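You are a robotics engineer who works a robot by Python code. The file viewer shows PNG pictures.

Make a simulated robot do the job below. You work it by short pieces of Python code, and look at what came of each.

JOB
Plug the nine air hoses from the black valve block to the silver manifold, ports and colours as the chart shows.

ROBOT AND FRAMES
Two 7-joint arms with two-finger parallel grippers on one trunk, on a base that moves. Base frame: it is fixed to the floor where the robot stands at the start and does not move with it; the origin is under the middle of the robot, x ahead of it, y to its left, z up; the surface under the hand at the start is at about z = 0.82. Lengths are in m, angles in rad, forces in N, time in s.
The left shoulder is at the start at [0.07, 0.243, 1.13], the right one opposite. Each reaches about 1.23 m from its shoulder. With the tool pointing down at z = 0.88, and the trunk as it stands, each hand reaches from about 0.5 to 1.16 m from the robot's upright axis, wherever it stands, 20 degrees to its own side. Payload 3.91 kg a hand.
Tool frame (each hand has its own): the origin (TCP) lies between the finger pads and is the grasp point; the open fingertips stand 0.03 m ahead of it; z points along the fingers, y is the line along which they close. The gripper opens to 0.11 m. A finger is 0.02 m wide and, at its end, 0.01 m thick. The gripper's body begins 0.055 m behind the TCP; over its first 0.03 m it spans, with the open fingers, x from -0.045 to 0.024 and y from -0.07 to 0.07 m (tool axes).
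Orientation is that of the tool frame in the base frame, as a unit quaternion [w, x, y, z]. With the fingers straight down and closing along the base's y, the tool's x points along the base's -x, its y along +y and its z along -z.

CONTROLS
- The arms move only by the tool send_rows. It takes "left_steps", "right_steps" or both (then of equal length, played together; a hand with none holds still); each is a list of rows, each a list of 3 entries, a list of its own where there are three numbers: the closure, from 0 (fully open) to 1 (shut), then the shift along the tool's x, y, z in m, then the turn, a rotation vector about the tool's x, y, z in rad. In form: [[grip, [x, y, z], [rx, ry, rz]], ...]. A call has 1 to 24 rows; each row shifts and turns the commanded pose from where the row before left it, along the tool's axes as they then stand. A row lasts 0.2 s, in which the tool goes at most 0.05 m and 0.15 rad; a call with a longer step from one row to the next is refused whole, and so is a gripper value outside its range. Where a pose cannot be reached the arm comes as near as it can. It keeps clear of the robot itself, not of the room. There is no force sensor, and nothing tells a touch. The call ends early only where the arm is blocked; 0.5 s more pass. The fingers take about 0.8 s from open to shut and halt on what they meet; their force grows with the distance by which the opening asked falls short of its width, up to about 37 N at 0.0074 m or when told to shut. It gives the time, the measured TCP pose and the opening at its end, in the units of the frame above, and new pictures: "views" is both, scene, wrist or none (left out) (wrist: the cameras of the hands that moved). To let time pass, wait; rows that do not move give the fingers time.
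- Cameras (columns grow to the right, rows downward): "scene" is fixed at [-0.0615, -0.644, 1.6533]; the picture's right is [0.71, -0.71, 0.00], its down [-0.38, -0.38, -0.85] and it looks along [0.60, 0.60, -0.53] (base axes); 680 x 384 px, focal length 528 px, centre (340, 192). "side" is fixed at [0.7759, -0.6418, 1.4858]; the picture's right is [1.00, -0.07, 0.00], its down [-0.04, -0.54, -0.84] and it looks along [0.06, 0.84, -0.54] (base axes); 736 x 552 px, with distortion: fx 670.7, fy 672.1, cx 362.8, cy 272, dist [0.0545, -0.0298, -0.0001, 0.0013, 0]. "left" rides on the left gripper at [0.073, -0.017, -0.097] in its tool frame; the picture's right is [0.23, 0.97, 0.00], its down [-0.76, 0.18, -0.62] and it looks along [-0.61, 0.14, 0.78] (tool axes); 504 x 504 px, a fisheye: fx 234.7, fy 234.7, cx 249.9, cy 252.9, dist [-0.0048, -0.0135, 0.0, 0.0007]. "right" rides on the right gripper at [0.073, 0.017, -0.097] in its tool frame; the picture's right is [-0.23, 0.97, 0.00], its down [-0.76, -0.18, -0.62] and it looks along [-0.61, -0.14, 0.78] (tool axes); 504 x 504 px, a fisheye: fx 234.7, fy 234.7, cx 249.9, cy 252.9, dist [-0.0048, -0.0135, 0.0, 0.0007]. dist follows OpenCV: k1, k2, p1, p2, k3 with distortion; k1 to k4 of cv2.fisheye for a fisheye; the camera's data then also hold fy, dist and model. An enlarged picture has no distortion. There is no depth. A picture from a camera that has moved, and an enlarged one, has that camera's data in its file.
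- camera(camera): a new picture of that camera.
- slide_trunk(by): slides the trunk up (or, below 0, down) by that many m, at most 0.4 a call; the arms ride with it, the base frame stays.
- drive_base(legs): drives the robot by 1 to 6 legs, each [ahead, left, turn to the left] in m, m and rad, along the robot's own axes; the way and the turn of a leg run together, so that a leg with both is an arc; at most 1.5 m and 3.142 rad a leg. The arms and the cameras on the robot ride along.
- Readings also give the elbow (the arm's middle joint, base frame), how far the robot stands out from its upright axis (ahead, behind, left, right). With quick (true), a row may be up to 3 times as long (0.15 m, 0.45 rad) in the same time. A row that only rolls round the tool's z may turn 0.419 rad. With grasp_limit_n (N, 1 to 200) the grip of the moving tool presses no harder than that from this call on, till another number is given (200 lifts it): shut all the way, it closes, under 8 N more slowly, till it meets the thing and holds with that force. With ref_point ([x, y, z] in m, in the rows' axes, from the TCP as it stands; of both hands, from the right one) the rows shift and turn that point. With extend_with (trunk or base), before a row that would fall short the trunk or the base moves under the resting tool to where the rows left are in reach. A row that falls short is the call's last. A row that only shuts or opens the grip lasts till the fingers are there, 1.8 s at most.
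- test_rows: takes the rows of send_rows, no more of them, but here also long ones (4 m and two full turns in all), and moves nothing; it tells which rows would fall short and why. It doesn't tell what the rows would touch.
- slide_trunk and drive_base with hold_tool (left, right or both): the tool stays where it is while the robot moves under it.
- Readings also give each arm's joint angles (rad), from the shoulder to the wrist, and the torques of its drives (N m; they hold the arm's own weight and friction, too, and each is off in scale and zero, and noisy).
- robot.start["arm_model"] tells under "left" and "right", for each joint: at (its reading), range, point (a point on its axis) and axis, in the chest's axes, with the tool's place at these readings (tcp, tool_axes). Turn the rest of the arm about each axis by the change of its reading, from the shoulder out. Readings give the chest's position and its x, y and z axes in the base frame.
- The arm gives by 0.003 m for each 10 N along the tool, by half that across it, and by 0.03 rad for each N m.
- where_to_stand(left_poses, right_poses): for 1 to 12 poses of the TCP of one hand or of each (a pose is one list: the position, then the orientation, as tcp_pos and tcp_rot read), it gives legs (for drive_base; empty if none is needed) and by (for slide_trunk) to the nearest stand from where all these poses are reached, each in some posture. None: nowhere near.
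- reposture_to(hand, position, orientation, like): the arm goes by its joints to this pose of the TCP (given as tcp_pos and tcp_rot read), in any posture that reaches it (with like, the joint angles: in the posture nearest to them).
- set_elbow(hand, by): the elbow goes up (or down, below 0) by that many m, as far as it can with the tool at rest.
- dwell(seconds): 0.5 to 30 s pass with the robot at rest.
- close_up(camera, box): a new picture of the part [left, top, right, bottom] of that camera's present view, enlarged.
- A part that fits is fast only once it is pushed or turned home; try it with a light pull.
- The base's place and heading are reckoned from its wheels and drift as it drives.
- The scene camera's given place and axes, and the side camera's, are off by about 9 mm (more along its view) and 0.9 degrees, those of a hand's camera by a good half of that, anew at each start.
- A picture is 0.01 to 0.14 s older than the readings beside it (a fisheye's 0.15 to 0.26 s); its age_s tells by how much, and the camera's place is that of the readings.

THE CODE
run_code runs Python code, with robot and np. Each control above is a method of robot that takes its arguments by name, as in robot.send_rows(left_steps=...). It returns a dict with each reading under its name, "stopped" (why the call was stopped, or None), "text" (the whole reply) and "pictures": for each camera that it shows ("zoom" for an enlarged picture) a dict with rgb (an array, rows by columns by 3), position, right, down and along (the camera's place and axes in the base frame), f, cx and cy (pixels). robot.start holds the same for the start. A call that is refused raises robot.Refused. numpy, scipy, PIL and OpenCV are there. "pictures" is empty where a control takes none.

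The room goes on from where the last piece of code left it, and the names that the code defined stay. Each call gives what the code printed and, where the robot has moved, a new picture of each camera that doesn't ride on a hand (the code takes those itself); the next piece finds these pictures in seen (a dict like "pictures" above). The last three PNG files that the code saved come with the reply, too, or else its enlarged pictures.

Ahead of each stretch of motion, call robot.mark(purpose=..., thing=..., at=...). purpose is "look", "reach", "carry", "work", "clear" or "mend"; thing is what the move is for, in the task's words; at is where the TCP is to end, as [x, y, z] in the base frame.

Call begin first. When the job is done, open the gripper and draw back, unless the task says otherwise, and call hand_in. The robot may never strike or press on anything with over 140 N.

Request:
begin()

```text
The code runs in /workdir/runs/start0.
time: 0.0
left_tcp_pos: [0.7233, 0.4926, 1.075]
left_tcp_rot: [-0.001, -0.001, 1.0, 0.0]
left_width: 0.11
left_joint angles: [1.201, 1.122, -0.812, 1.805, 1.501, -2.011, 0.606]
left_joint torques: [34.94, 14.26, 12.58, 3.23, 0.22, 0.04, -0.1]
left_elbow: [0.3211, 0.7147, 1.0611]
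right_tcp_pos: [0.602, -0.2169, 1.1567]
right_tcp_rot: [-0.001, 0.0, 1.0, -0.001]
right_width: 0.1099
right_joint angles: [1.518, 0.883, -1.025, 2.136, -1.319, 2.011, -1.843]
right_joint torques: [37.18, -0.35, 19.38, -4.68, 0.72, 0.53, 0.77]
right_elbow: [0.4394, -0.6409, 1.1297]
trunk travel left (down, up): [-0.575, 0.365]
robot x, y, heading: [-0.0019, 0.0021, 0.002]
stands out: [0.79, 0.27, 0.814, 0.731]
chest position: [0.0096, 0.0007, 1.1294]
chest axes: [[1.0, 0.0, -0.0086], [0.0, 1.0, -0.0013], [0.0086, 0.0013, 1.0]]
at 0 s; pictures: scene, side
```

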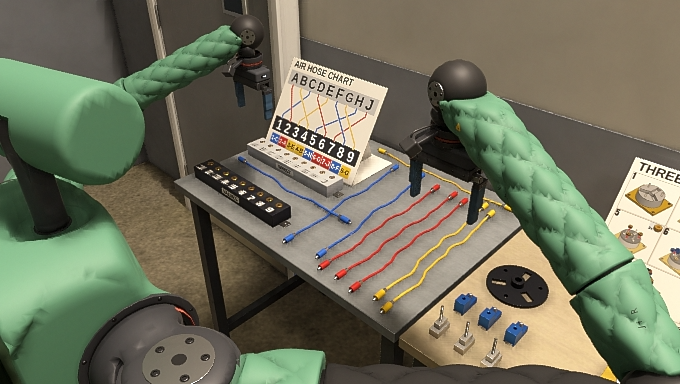

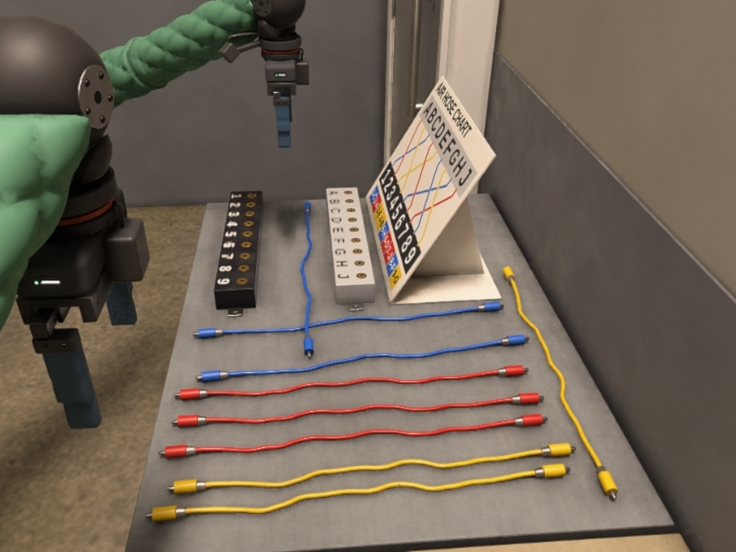

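```python
import numpy as np, cv2
from PIL import Image
print(robot.start.keys())
print(robot.start['arm_model'])
def save(p,name):
    Image.fromarray(p['rgb'] if isinstance(p,dict) else p).save(name)
z=robot.close_up(camera='scene',box=[255,50,400,195])
print(z.keys(), z['text'])
p=z['pictures']['zoom']; print({k:(v if k!='rgb' else v.shape) for k,v in p.items()})
save(p,'a.png')
z2=robot.close_up(camera='side',box=[200,170,420,335]); save(z2['pictures']['zoom'],'b.png')
z3=robot.close_up(camera='scene',box=[180,130,360,250]); save(z3['pictures']['zoom'],'c.png')
```

```text
dict_keys(['stopped', 'text', 'time', 'left_tcp_pos', 'left_tcp_rot', 'left_width', 'left_joint angles', 'left_joint torques', 'left_elbow', 'right_tcp_pos', 'right_tcp_rot', 'right_width', 'right_joint angles', 'right_joint torques', 'right_elbow', 'trunk travel left (down, up)', 'robot x, y, heading', 'stands out', 'chest position', 'chest axes', 'pictures', 'arm_model'])
{'left': {'at': [1.20044, 1.12207, -0.81158, 1.80502, 1.50063, -2.01027, 0.60563], 'range': [[-1.15192, 2.96706], [-0.40143, 2.56563], [-2.56563, 2.56563], [0.03491, 2.51327], [-2.86234, 2.86234], [-2.00713, 2.00713], [-3.00197, 3.00197]], 'point': [[0.0603, 0.1544, 0.0015], [0.0603, 0.241, 0.0016], [0.1261, 0.3872, -0.0231], [0.3114, 0.7167, -0.0655], [0.4512, 0.6642, 0.0022], [0.7015, 0.4891, 0.1503], [0.7024, 0.4892, 0.0953]], 'axis': [[0.0, -1.0, -0.0013], [0.3539, -0.0012, 0.9353], [-0.4057, -0.9012, 0.1523], [0.3234, -0.2974, -0.8983], [-0.7374, 0.5157, -0.4362], [-0.5688, -0.8224, -0.0106], [-0.0158, -0.002, 0.9999]], 'slides': [False, False, False, False, False, False, False], 'tcp': [0.7045, 0.4895, -0.0397], 'tool_axes': [[-0.9999, -0.0004, -0.0158], [-0.0004, 1.0, 0.002], [0.0158, 0.002, -0.9999]]}, 'right': {'at': [1.51931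, 0.88314, -1.02416, 2.13541, -1.31947, 2.01044, -1.84272], 'range': [[-1.15192, 2.96706], [-0.40143, 2.56563], [-2.56563, 2.56563], [0.03491, 2.51327], [-2.86234, 2.86234], [-2.00713, 2.00713], [-3.00197, 3.00197]], 'point': [[0.0603, -0.1573, 0.0011], [0.0603, -0.244, 0.0009], [0.1632, -0.3693, -0.0036], [0.4286, -0.6417, 0.0039], [0.4998, -0.5161, 0.0816], [0.5801, -0.2204, 0.2277], [0.581, -0.2203, 0.1727]], 'axis': [[0.0, -1.0, -0.0013], [-0.0429, 0.0013, -0.9991], [0.6342, -0.7726, -0.0283], [-0.3646, -0.3311, 0.8703], [0.2366, 0.871, 0.4305], [-0.963, 0.2691, -0.0153], [0.0162, 0.0012, -0.9999]], 'slides': [False, False, False, False, False, False, False], 'tcp': [0.5832, -0.2202, 0.0378], 'tool_axes': [[-0.9999, 0.0005, -0.0162], [0.0005, 1.0, 0.0012], [0.0162, 0.0012, -0.9999]]}}
dict_keys(['stopped', 'text', '2.65 times; it has an f, cx and cy of its own', 'pictures']) 2.65 times; it has an f, cx and cy of its own
{'position': array([-0.0615, -0.644 ,  1.6533]), 'right': array([ 0.7084, -0.7058,  0.    ]), 'down': array([-0.375 , -0.3764, -0.8472]), 'along': array([ 0.5979,  0.6002, -0.5313]), 'f': 1397.0, 'cx': 373.1, 'cy': 376.1, 'age_s': 0.108, 'rgb': (384, 680, 3)}
at 0 s; pictures: a.png, b.png, c.png
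```

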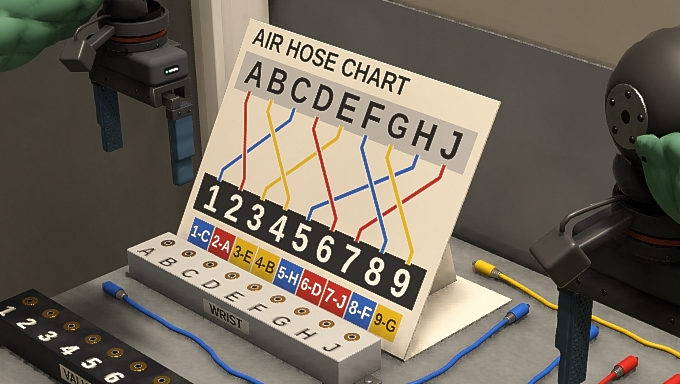

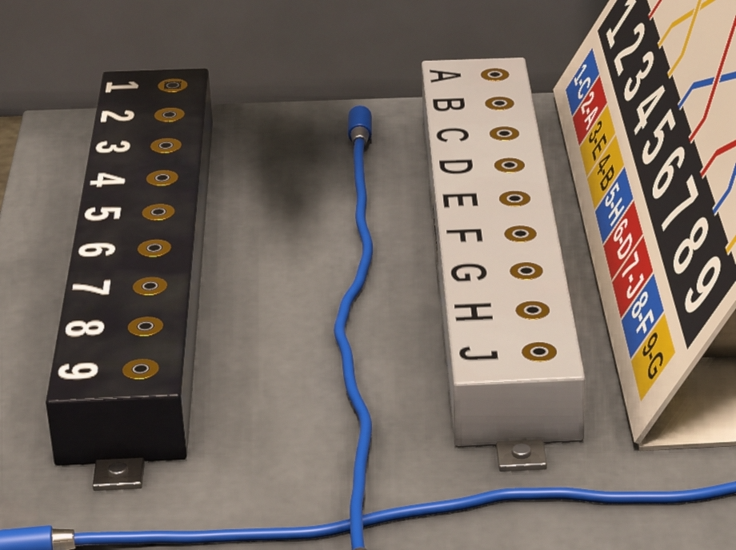

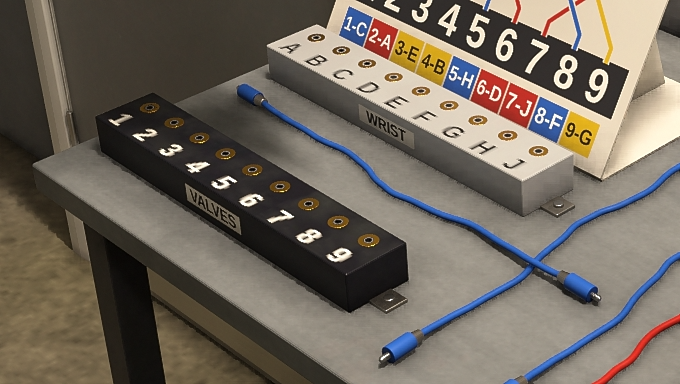

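```python
z=robot.close_up(camera='scene',box=[265,110,365,185]); save(z['pictures']['zoom'],'a.png')
l=robot.camera(camera='left'); r=robot.camera(camera='right')
print({k:(v if k!='rgb' else v.shape) for k,v in l['pictures']['left'].items()})
print({k:(v if k!='rgb' else v.shape) for k,v in r['pictures']['right'].items()})
print({k:(v if k!='rgb' else v.shape) for k,v in robot.start['pictures']['side'].items()})
save(l['pictures']['left'],'b.png'); save(r['pictures']['right'],'c.png')
```

```text
{'position': array([0.6493, 0.4767, 1.1731]), 'right': array([-2.282e-01,  9.737e-01,  5.000e-04]), 'down': array([0.7622, 0.1783, 0.6223]), 'along': array([ 0.6058,  0.1423, -0.7828]), 'f': 234.7, 'cx': 249.9, 'cy': 252.9, 'fy': 234.7, 'dist': array([-0.0048, -0.0135,  0.    ,  0.0007]), 'model': 'fisheye', 'age_s': 0.252, 'rgb': (504, 504, 3)}
{'position': array([ 0.53  , -0.2004,  1.2552]), 'right': array([ 2.286e-01,  9.735e-01, -5.000e-04]), 'down': array([ 0.762 , -0.1786,  0.6224]), 'along': array([ 0.6057, -0.1427, -0.7828]), 'f': 234.7, 'cx': 249.9, 'cy': 252.9, 'fy': 234.7, 'dist': array([-0.0048, -0.0135,  0.    ,  0.0007]), 'model': 'fisheye', 'age_s': 0.174, 'rgb': (504, 504, 3)}
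{'position': array([ 0.7759, -0.6418,  1.4858]), 'right': array([ 0.9975, -0.0709,  0.    ]), 'down': array([-0.0386, -0.5428, -0.839 ]), 'along': array([ 0.0595,  0.8368, -0.5442]), 'f': 670.7, 'cx': 362.8, 'cy': 272.0, 'fy': 672.1, 'dist': array([ 0.0545, -0.0298, -0.0001,  0.0013,  0.    ]), 'model': 'radial', 'age_s': 0.107, 'rgb': (552, 736, 3)}
at 0 s; pictures: a.png, b.png, c.png
```

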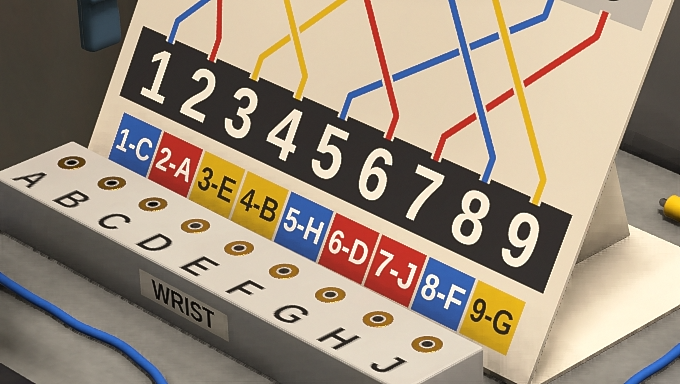

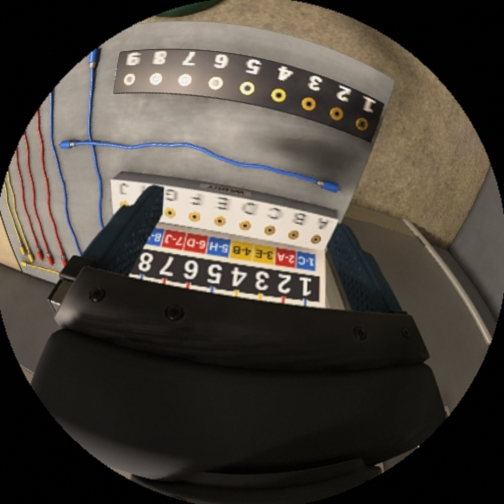

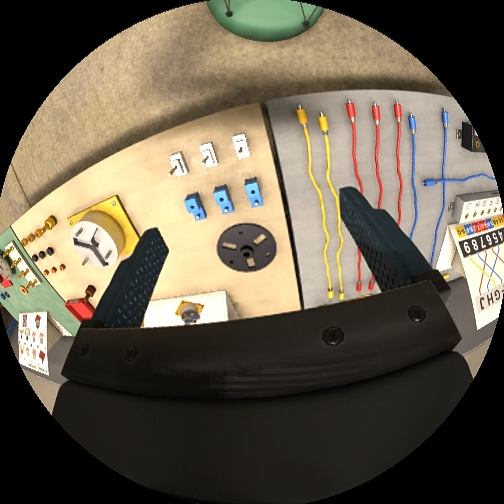

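```python
z=robot.close_up(camera='side',box=[135,430,265,530]); save(z['pictures']['zoom'],'a.png')
z=robot.close_up(camera='side',box=[510,415,640,510]); save(z['pictures']['zoom'],'b.png')
z=robot.close_up(camera='left',box=[230,60,400,260]); save(z['pictures']['zoom'],'c.png')
print({k:(v if k!='rgb' else v.shape) for k,v in z['pictures']['zoom'].items()}, z['text'])
```

```text
{'position': array([0.6493, 0.4767, 1.1731]), 'right': array([-2.282e-01,  9.737e-01,  5.000e-04]), 'down': array([0.7622, 0.1783, 0.6223]), 'along': array([ 0.6058,  0.1423, -0.7828]), 'f': 345.6, 'cx': 80.1, 'cy': 491.6, 'age_s': 0.252, 'rgb': (504, 504, 3)} 1.47 times; it has an f, cx and cy of its own
at 0 s; pictures: a.png, b.png, c.png
```

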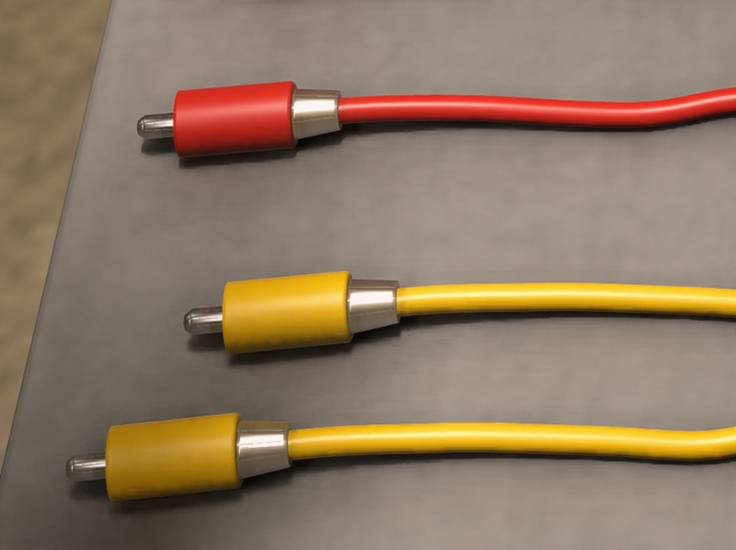

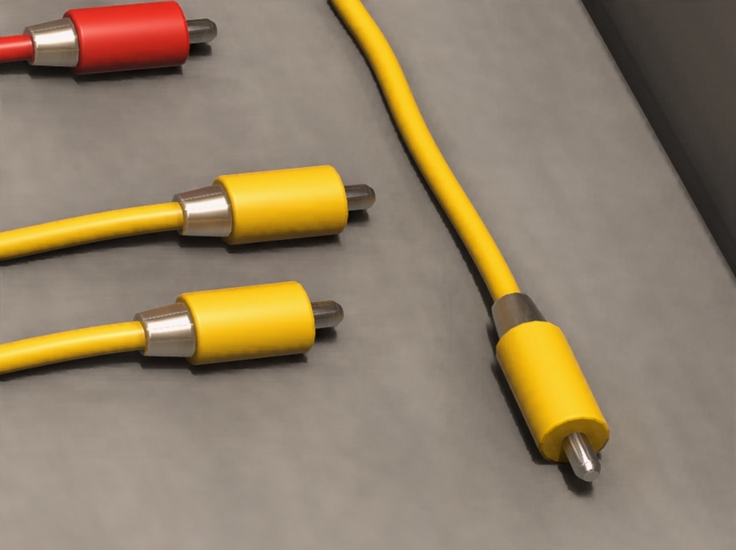

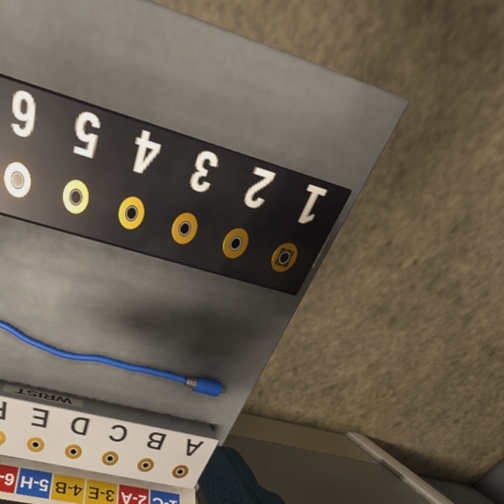

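```python
from scipy.spatial.transform import Rotation as Rot
from scipy.optimize import least_squares
def Rcam(p): return np.array([p['right'],p['down'],p['along']],float).T
def Kof(p): return np.array([[p['f'],0,p['cx']],[0,p.get('fy',p['f']),p['cy']],[0,0,1.]])
def norm_pt(p,uv):
    uv=np.array(uv,float).reshape(-1,1,2)
    m=p.get('model')
    if m=='fisheye':
        x=(uv[:,0,0]-p['cx'])/p['f']; y=(uv[:,0,1]-p['cy'])/p.get('fy',p['f'])
        td=np.hypot(x,y); th=td.copy(); k=p['dist']
        for _ in range(20):
            th=td/(1+k[0]*th**2+k[1]*th**4+k[2]*th**6+k[3]*th**8)
        s=np.sin(th)/np.maximum(td,1e-9)
        return np.stack([x*s,y*s,np.cos(th)],1)
    if m=='radial':
        n=cv2.undistortPoints(uv,Kof(p),np.array(p['dist'],float))[:,0]
    else:
        n=np.stack([(uv[:,0,0]-p['cx'])/p['f'],(uv[:,0,1]-p['cy'])/p['f']],1)
    d=np.c_[n,np.ones(len(n))]
    return d/np.linalg.norm(d,axis=1,keepdims=True)
def rays(p,uv): return norm_pt(p,uv)@Rcam(p).T
def projc(p,Xc):
    Xc=np.atleast_2d(Xc); m=p.get('model')
    if m=='fisheye':
        r=np.hypot(Xc[:,0],Xc[:,1]); th=np.arctan2(r,Xc[:,2]); k=p['dist']
        td=th*(1+k[0]*th**2+k[1]*th**4+k[2]*th**6+k[3]*th**8)
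        s=td/np.maximum(r,1e-12)
        return np.stack([p['cx']+p['f']*s*Xc[:,0],p['cy']+p.get('fy',p['f'])*s*Xc[:,1]],1)
    if m=='radial':
        return cv2.projectPoints(Xc.reshape(-1,1,3),np.zeros(3),np.zeros(3),Kof(p),np.array(p['dist'],float))[0][:,0]
    return np.stack([p['cx']+p['f']*Xc[:,0]/Xc[:,2],p['cy']+p['f']*Xc[:,1]/Xc[:,2]],1)
def proj(p,X):
    return projc(p,(np.atleast_2d(X)-np.array(p['position']))@np.linalg.inv(Rcam(p)).T)
def onz(p,uv,z):
    d=rays(p,uv); o=np.array(p['position']); return o+d*((z-o[2])/d[:,2:3])
def tri(obs):
    A=np.zeros((3,3)); b=np.zeros(3)
    for p,uv in obs:
        d=rays(p,uv)[0]; M=np.eye(3)-np.outer(d,d); A+=M; b+=M@np.array(p['position'])
    X=np.linalg.solve(A,b)
    e=[np.linalg.norm((np.eye(3)-np.outer(rays(p,uv)[0],rays(p,uv)[0]))@(X-np.array(p['position']))) for p,uv in obs]
    return X,np.array(e)
def zoom(cam,box): return robot.close_up(camera=cam,box=[float(b) for b in box])['pictures']['zoom']
Z={}
Z['sideV']=zoom('side',[180,185,315,290])
Z['sideM']=zoom('side',[290,183,420,285])
Z['sceneV']=zoom('scene',[185,155,295,220])
Z['sceneM']=zoom('scene',[240,130,350,195])
save(Z['sideV'],'a.png');save(Z['sideM'],'b.png');save(np.vstack([Z['sceneV']['rgb'],Z['sceneM']['rgb']]),'c.png')
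np.set_printoptions(precision=4,suppress=True,linewidth=160)
```

```text
at 0 s; pictures: a.png, b.png, c.png
```

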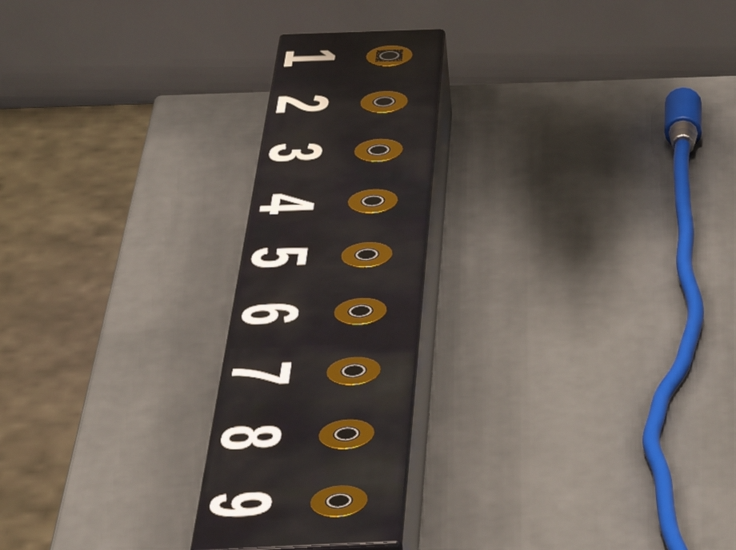

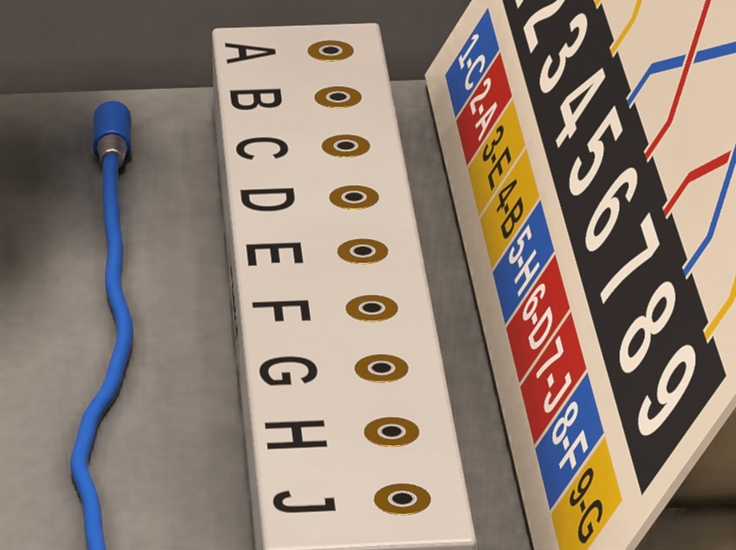

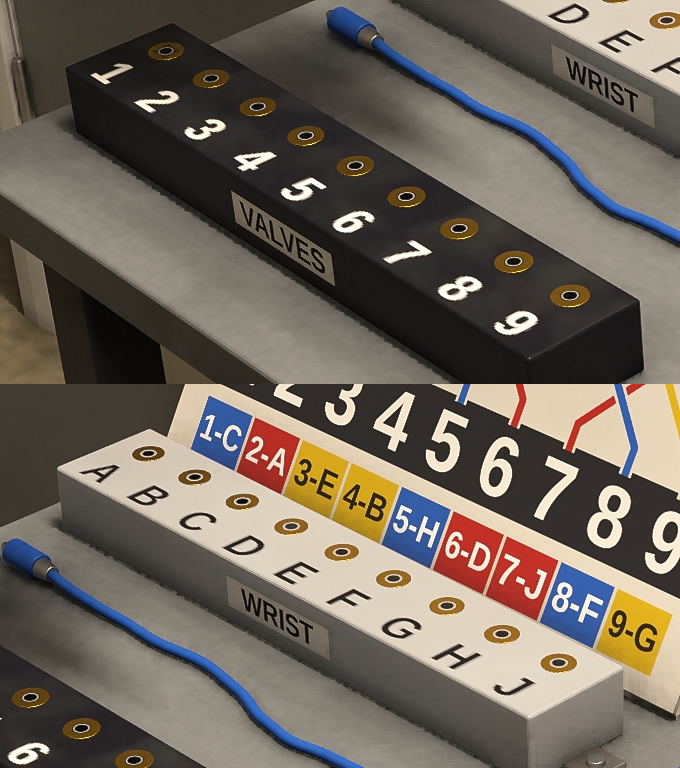

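```python
sV=[(389,55.5),(384,101.5),(378.5,150),(372.5,201),(366.5,254.5),(360,311),(353.5,370.5),(346.5,433.5),(339,501)]
sM=[(330.5,50),(338,96.5),(345.5,145.5),(354,197),(362.5,251),(371.5,308),(381.5,368),(391.5,431.5),(402,498.5)]
cV=[(165.5,51),(211,78),(257.5,106),(305.5,135.5),(355,165.5),(406,196.5),(459,228.5),(513.5,261.5),(570,295.5)]
cM=[(148.5,453.5-384),(194.5,477-384),(242,501.5-384),(291,526.5-384),(341.5,552-384),(393.5,578.5-384),(446.5,606-384),(501.5,634-384),(558,663-384)]
for i in range(9): print(i+1,*tri([(Z['sideV'],sV[i]),(Z['sceneV'],cV[i])]))
for i in range(9): print('ABCDEFGHJ'[i],*tri([(Z['sideM'],sM[i]),(Z['sceneM'],cM[i])]))
Z['lV1']=zoom('left',[110,50,240,110]); Z['lV2']=zoom('left',[230,60,385,150]); Z['lM']=zoom('left',[160,170,335,260])
save(Z['lV1'],'a.png');save(Z['lV2'],'b.png');save(Z['lM'],'c.png')
```

```text
1 [0.6387 0.6058 0.8792] [0.008 0.008]
2 [0.6395 0.5663 0.8793] [0.0078 0.0078]
3 [0.6401 0.527  0.8792] [0.0076 0.0076]
4 [0.6407 0.4875 0.8791] [0.0072 0.0072]
5 [0.6414 0.4482 0.879 ] [0.0069 0.0069]
6 [0.642  0.4089 0.8789] [0.0067 0.0067]
7 [0.6427 0.3694 0.8788] [0.0063 0.0063]
8 [0.6434 0.3301 0.8787] [0.006 0.006]
9 [0.6441 0.2905 0.8787] [0.0058 0.0058]
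A [0.8353 0.6061 0.881 ] [0.0092 0.0092]
B [0.836  0.567  0.8809] [0.009 0.009]
C [0.8366 0.5275 0.8808] [0.0087 0.0087]
D [0.8373 0.4882 0.8807] [0.0085 0.0085]
E [0.8379 0.4486 0.8808] [0.0082 0.0082]
F [0.8385 0.409  0.8809] [0.0079 0.0079]
G [0.8393 0.3701 0.8805] [0.0076 0.0076]
H [0.8398 0.3307 0.8806] [0.0073 0.0073]
J [0.8404 0.2913 0.8806] [0.007 0.007]
at 0 s; pictures: a.png, b.png, c.png
```

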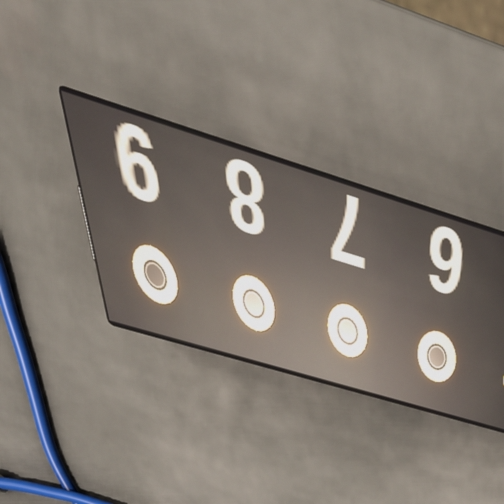

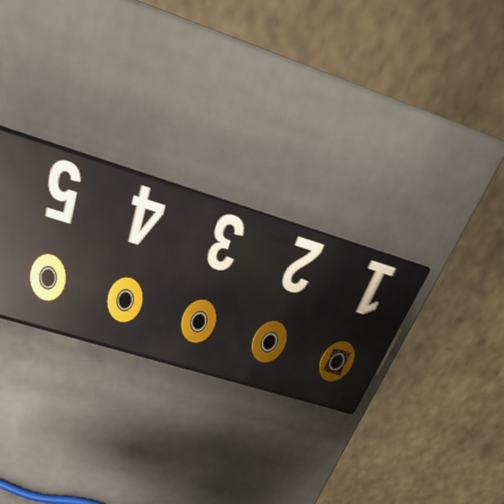

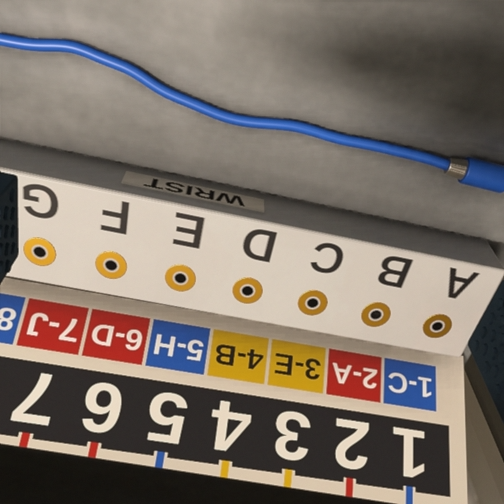

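```python
Z['sideL']=zoom('side',[195,0,395,155]); Z['sideR']=zoom('side',[0,170,260,440])
Z['sceneL']=zoom('scene',[190,10,310,130]); Z['sceneR']=zoom('scene',[380,90,520,230])
save(Z['sideL'],'a.png');save(Z['sideR'],'b.png');save(np.vstack([Z['sceneL']['rgb'],Z['sceneR']['rgb']]),'c.png')
```

```text
at 0 s; pictures: a.png, b.png, c.png
```

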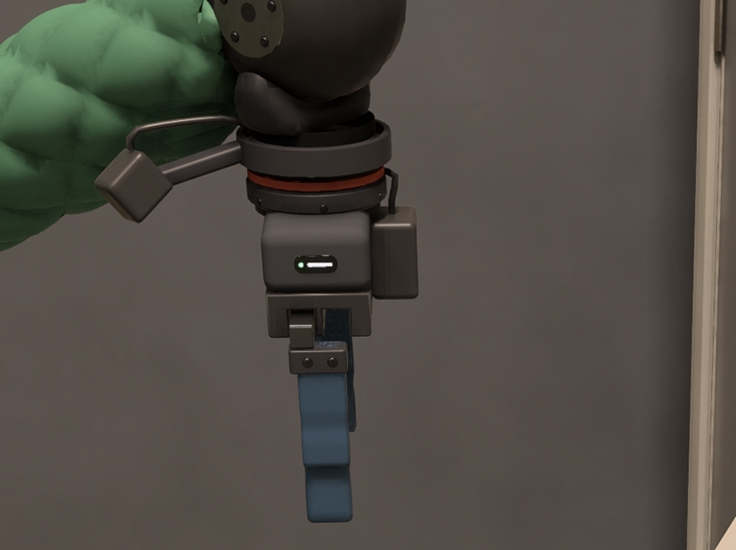

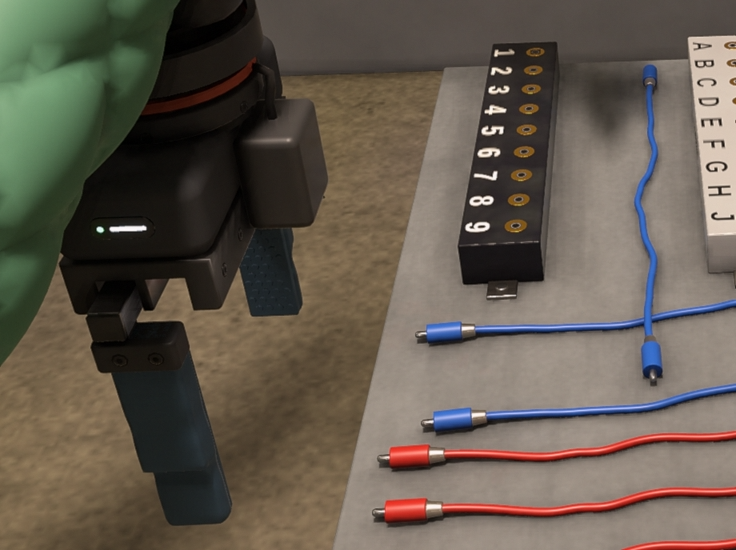

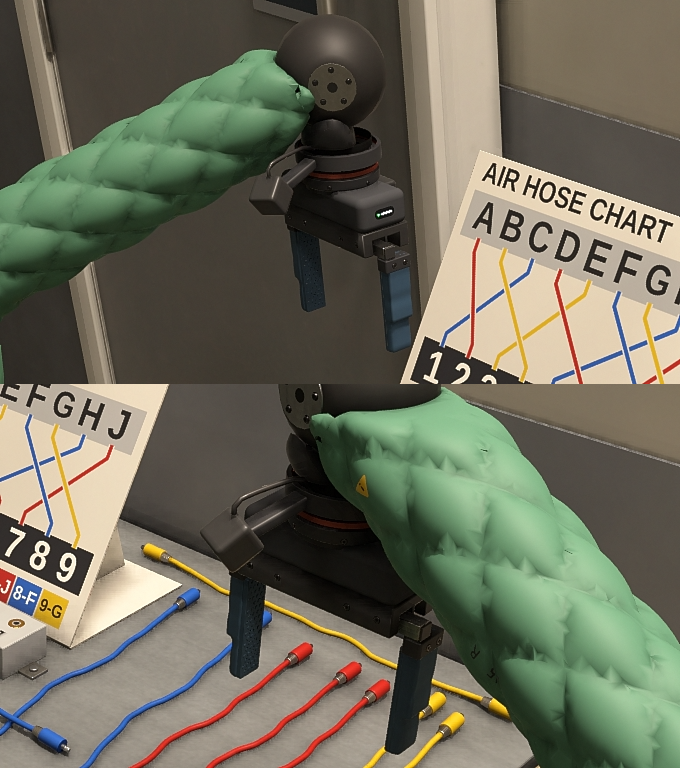

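```python
def q2R(q): return Rot.from_quat([q[1],q[2],q[3],q[0]]).as_matrix()
def R2q(R):
    q=Rot.from_matrix(R).as_quat(); return [float(q[3]),float(q[0]),float(q[1]),float(q[2])]
S=robot.start
CAM={c:{k:v for k,v in S['pictures'][c].items() if k!='rgb'} for c in ('scene','side')}
def zoom_at(cam,uv,half,P=None):
    W,H={'scene':(680,384),'side':(736,552),'left':(504,504),'right':(504,504)}[cam]
    hw=half; hh=half*H/W
    u=min(max(uv[0],hw),W-hw); v=min(max(uv[1],hh),H-hh)
    return zoom(cam,[u-hw,v-hh,u+hw,v+hh])
def crop(p,uv,h=60,s=3,marks=()):
    u,v=int(round(uv[0])),int(round(uv[1]))
    im=cv2.copyMakeBorder(p['rgb'],h,h,h,h,cv2.BORDER_CONSTANT)[v:v+2*h,u:u+2*h]
    im=cv2.resize(im,None,fx=s,fy=s,interpolation=cv2.INTER_CUBIC)
    for m in marks:
        x=int(round((m[0]-(u-h)+.5)*s-.5)); y=int(round((m[1]-(v-h)+.5)*s-.5))
        cv2.drawMarker(im,(x,y),(255,0,255),cv2.MARKER_CROSS,10,1)
    cv2.putText(im,f'{u-h},{v-h}',(2,12),0,0.45,(255,255,255),1)
    return im
tiles=[];FT={}
for cam in ('side','scene'):
    row=[]
    for hand in ('left','right'):
        Rm=q2R(S[hand+'_tcp_rot']); t=np.array(S[hand+'_tcp_pos'])
        for y in (-0.065,0.055):
            X=t+Rm@np.array([0,y,0.03])
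            uv=proj(CAM[cam],X)[0]
            p=zoom_at(cam,uv,62 if cam=='side' else 57)
            u=proj(p,X)[0]
            FT[cam,hand,y]=(p,X)
            row.append(crop(p,u,100,1.5,[u]))
            print(cam,hand,y,u)
    tiles.append(np.hstack(row))
im=np.vstack(tiles); im=(255*(im/255.)**0.6).astype(np.uint8); save(im,'a.png')
```

```text
side left -0.065 [367.6008 274.4159]
side left 0.055 [367.6211 274.1962]
side right -0.065 [366.7171 275.3092]
side right 0.055 [366.1811 274.6951]
scene left -0.065 [340.1891 192.0895]
scene left 0.055 [340.2408 192.1849]
scene right -0.065 [340.1049 191.876 ]
scene right 0.055 [340.0579 191.9472]
at 0 s; pictures: a.png
```

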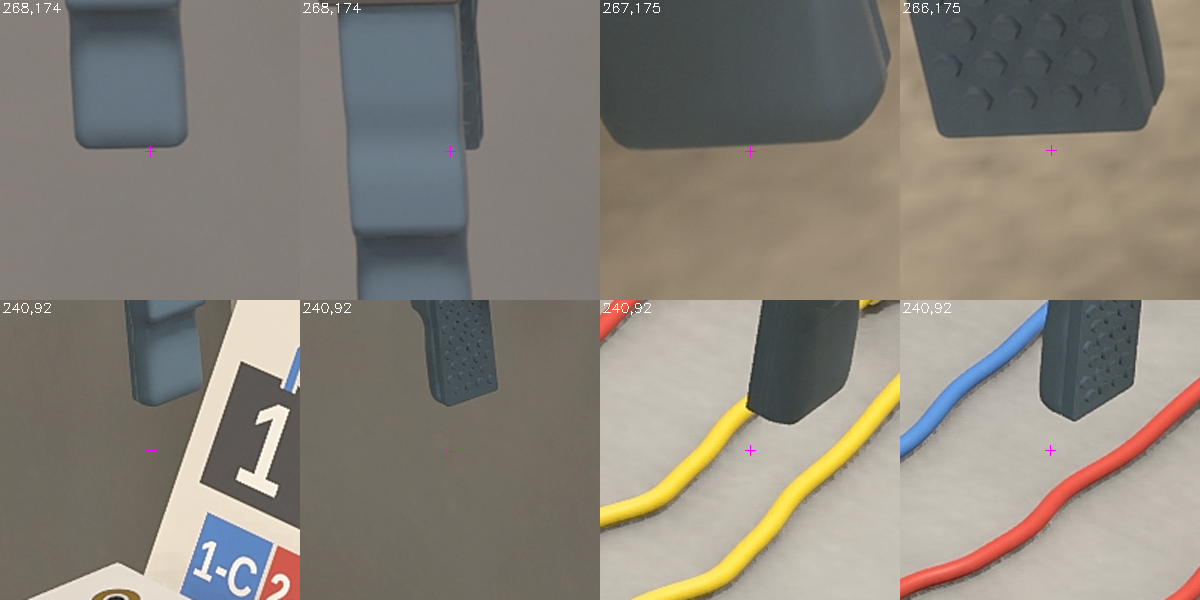

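```python
def cmask(rgb,col):
    x=rgb.astype(np.float32)+1; r,g,b=x[...,0],x[...,1],x[...,2]
    if col=='B': m=(b>1.55*r)&(b>1.2*g)&(b>35)
    elif col=='R': m=(r>1.75*g)&(r>1.75*b)&(r>40)
    else: m=(r>2.0*b)&(g>1.6*b)&(r>50)&(g>0.55*r)
    return m.astype(np.uint8)
def blob(p,col,uv,k=3):
    m=cmask(p['rgb'],col)
    m=cv2.morphologyEx(m,cv2.MORPH_CLOSE,np.ones((3,3),np.uint8))
    m=cv2.morphologyEx(m,cv2.MORPH_OPEN,cv2.getStructuringElement(cv2.MORPH_ELLIPSE,(k,k)))
    n,lab,st,ce=cv2.connectedComponentsWithStats(m)
    best=None
    for i in range(1,n):
        if st[i,4]<60: continue
        d=np.hypot(*(ce[i]-uv))
        if best is None or d<best[0]: best=(d,i)
    if best is None: return None
    ys,xs=np.nonzero(lab==best[1])
    return cv2.convexHull(np.c_[xs,ys].astype(np.int32))[:,0].astype(float)
rough={'B2n':(207,333),'B2f':(491,307),'B3n':(211,376),'B3f':(514,340),'R1n':(190,395),'R1f':(514,371),'R2n':(187,421),'R2f':(531,398),'R3n':(175,451),'R3f':(533,420),'Y1n':(185,487),'Y1f':(560,450),'Y2n':(163,513),'Y2f':(555,471),'B1p':(308,206),'B1m':(308,345),'Y3p':(508,272),'Y3m':(606,482)}
roughS={'B2n':(289,238),'B2f':(394,166),'B3n':(322,252),'R1n':(324,264),'R1f':(435,187),'R2n':(341,273),'R2f':(451,194),'R3n':(355,286),'R3f':(462,201),'Y1n':(379,294),'Y2n':(387,307),'Y2f':(490,213),'B1p':(243,160),'B1m':(345,219),'Y3p':(383,152)}
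OB={}
for cam,rr in (('side',rough),('scene',roughS)):
    tiles=[]
    for n,uv in rr.items():
        p=zoom_at(cam,uv,62 if cam=='side' else 57)
        u=proj(p,onz(CAM[cam],uv,0.83))[0]
        h=blob(p,n[0],u,k=(21 if cam=='side' else 15))
        OB[cam,n]=(p,h)
        q=dict(p); q['rgb']=p['rgb'].copy(); cv2.polylines(q['rgb'],[h.astype(np.int32)],True,(255,0,255),1)
        t=crop(q,h.mean(0),100 if cam=='side' else 67,1 if cam=='side' else 1.5)[:200,:200]; cv2.putText(t,n,(2,190),0,0.5,(255,255,255),1); tiles.append(t)
    while len(tiles)%6: tiles.append(np.zeros_like(tiles[0]))
    save(np.vstack([np.hstack(tiles[i:i+6]) for i in range(0,len(tiles),6)]),cam+'_p.png')
```

```text
at 0 s; pictures: side_p.png, scene_p.png
```

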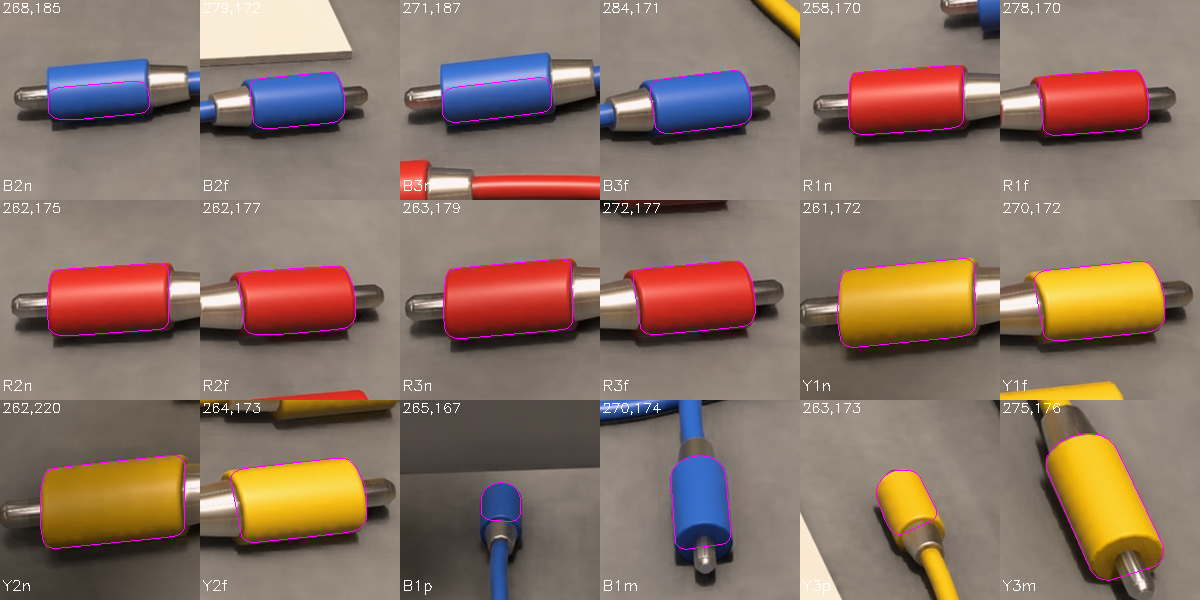

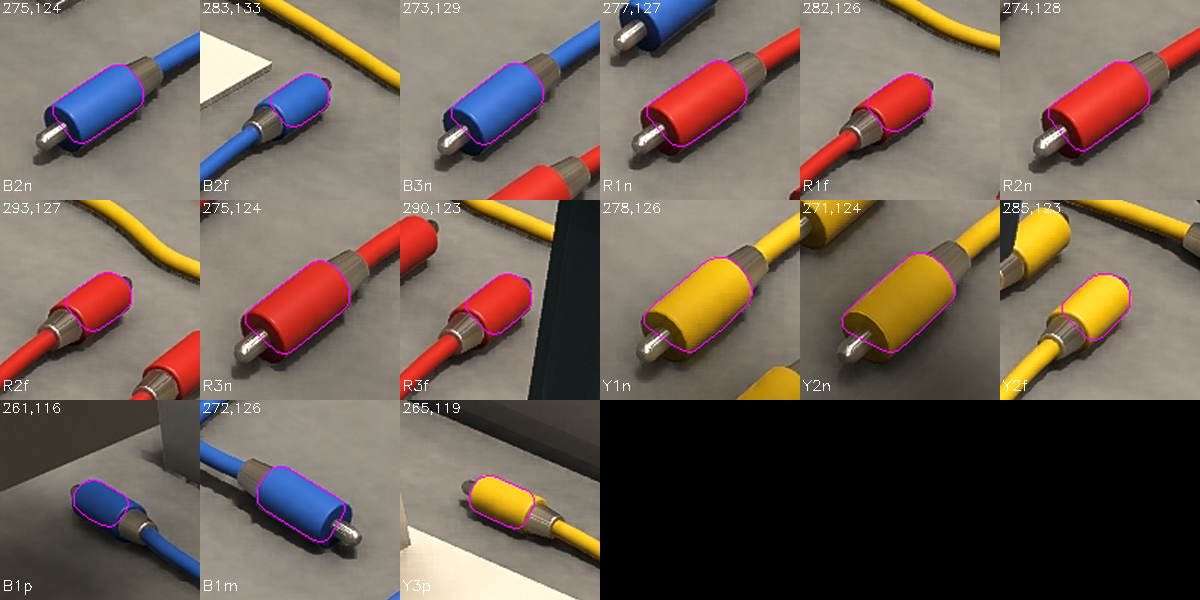

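```python
def cmask(rgb,col):
    x=rgb.astype(np.float32)+2; r,g,b=x[...,0],x[...,1],x[...,2]
    if col=='B': m=(b>1.3*r)&(b>1.12*g)&(b>30)
    elif col=='R': m=(r>1.6*g)&(r>1.6*b)&(r>35)
    else: m=(r>2.1*b)&(g>1.65*b)&(r>50)&(g>0.55*r)
    return m.astype(np.uint8)
def sheet(tiles,name,n=6):
    tiles=list(tiles)
    while len(tiles)%n: tiles.append(np.zeros_like(tiles[0]))
    save(np.vstack([np.hstack(tiles[i:i+n]) for i in range(0,len(tiles),n)]),name)
def show(p,h,n,hh=100):
    q=dict(p); q['rgb']=p['rgb'].copy(); cv2.polylines(q['rgb'],[np.round(h).astype(np.int32)],True,(255,0,255),1)
    t=cv2.resize(crop(q,h.mean(0),hh,1),(200,200)); cv2.putText(t,n,(2,190),0,0.5,(255,255,255),1); return t
for cam,rr in (('side',rough),('scene',roughS)):
    tiles=[]
    for n,uv in rr.items():
        p,h0=OB[cam,n]
        h=blob(p,n[0],h0.mean(0),k=3); OB[cam,n]=(p,h)
        tiles.append(show(p,h,n,100 if cam=='side' else 67))
    sheet(tiles,cam+'_p.png')
roughH={('right','Y2n'):(302,115),('right','Y1n'):(323,123),('right','R3n'):(351,109),('right','R2n'):(376,112),('right','R1n'):(397,110),('right','B3n'):(412,122),('right','B2n'):(445,116),('right','B1m'):(429,182),('right','Y2f'):(331,293),('right','Y1f'):(341,295),('right','R3f'):(359,285),('right','R2f'):(372,285),
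('left','B1p'):(331,187),('left','B1m'):(67,145),('left','B2n'):(94,57)}
tiles=[]
for (cam,n),uv in roughH.items():
    p=zoom_at(cam,uv,30)
    h=blob(p,n[0],np.array([252,252]),k=3); OB[cam,n]=(p,h)
    tiles.append(show(p,h,cam+n,100))
sheet(tiles,'h_p.png')
```

```text
at 0 s; pictures: side_p.png, scene_p.png, h_p.png
```

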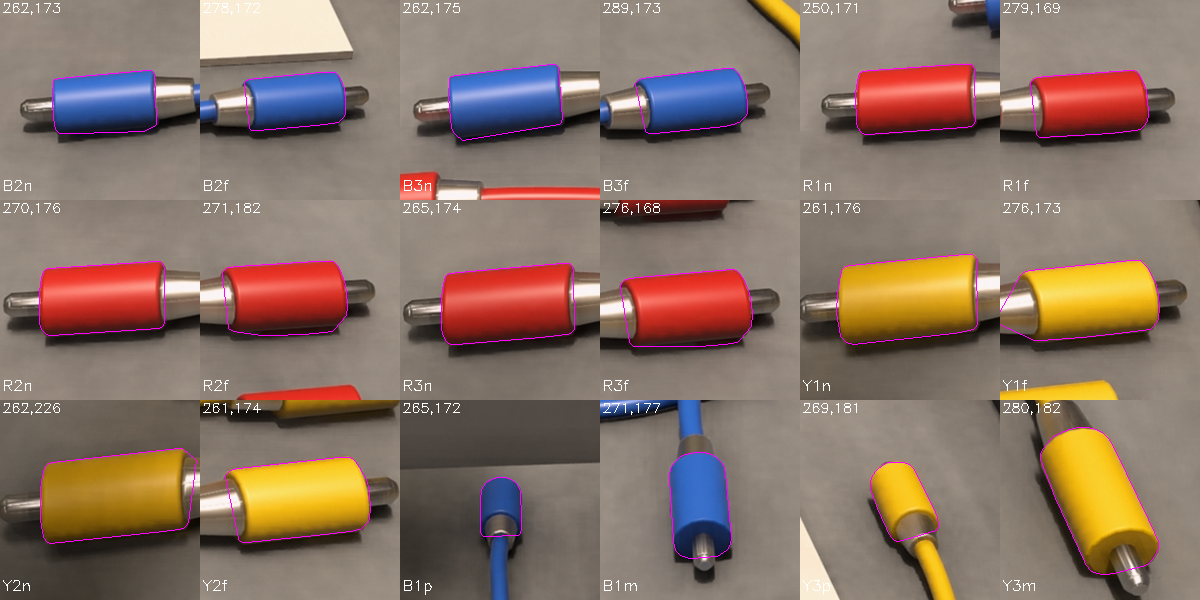

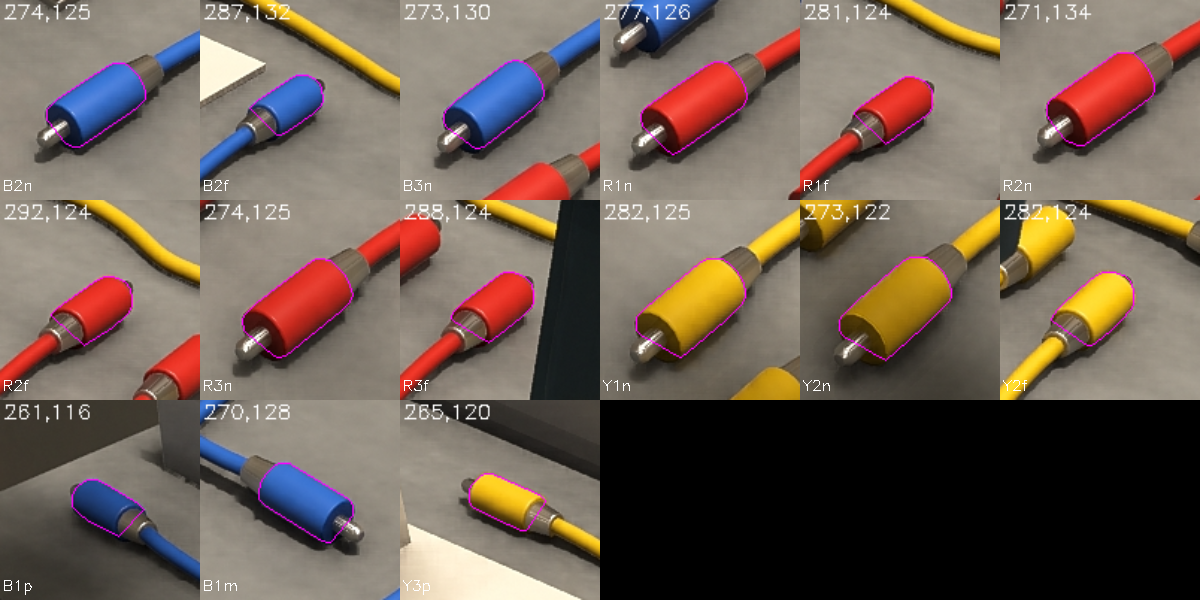

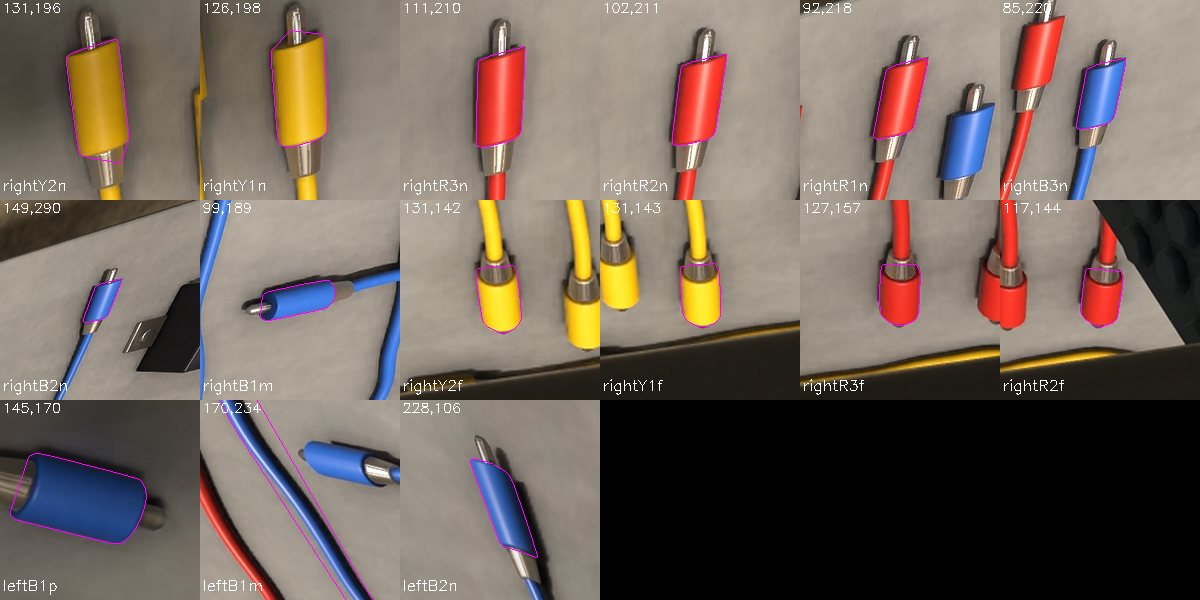

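```python
p=OB['left','B1m'][0]; OB['left','B1m']=(p,blob(p,'B',np.array([170+140,234+62]),k=3))
HC={'left':l['pictures']['left'],'right':r['pictures']['right']}
tiles=[];FH={}
for hand in ('left','right'):
    Rm=q2R(S[hand+'_tcp_rot']); t=np.array(S[hand+'_tcp_pos'])
    print(hand,'cam in tool',Rm.T@(HC[hand]['position']-t)); print(Rm.T@Rcam(HC[hand]))
    for y in (-0.055,0.055):
        X=t+Rm@np.array([0,y,0.025])
        uv=proj(HC[hand],X)[0]
        p=zoom_at(hand,uv,32); FH[hand,y]=p
        ms=proj(p,np.array([t+Rm@np.array([x,y,0.03]) for x in (0.01,-0.01)]))
        im=(255*(p['rgb']/255.)**0.55).astype(np.uint8).copy()
        for m in ms: cv2.drawMarker(im,(int(round(m[0])),int(round(m[1]))),(255,0,255),cv2.MARKER_CROSS,10,1)
        print(hand,y,ms,p['f'])
        tiles.append(im)
sheet(tiles,'a.png',2)
```

```text
left cam in tool [ 0.0742 -0.0158 -0.098 ]
[[ 0.2263 -0.7613 -0.6076]
 [ 0.9742  0.1768  0.1411]
 [-0.     -0.6238  0.7816]]
left -0.055 [[291.0404 148.0471]
 [293.838  335.0068]] 1458.2
left 0.055 [[267.2953 140.8103]
 [178.3084 306.9695]] 1600.9
right cam in tool [ 0.0722  0.0163 -0.0984]
[[-0.2286 -0.7608 -0.6073]
 [ 0.9735 -0.1798 -0.1411]
 [-0.0019 -0.6236  0.7819]]
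right -0.055 [[237.1217 141.5679]
 [327.3154 308.2644]] 1586.5
right 0.055 [[212.3926 147.6151]
 [210.8146 337.4123]] 1458.2
at 0 s; pictures: a.png
```

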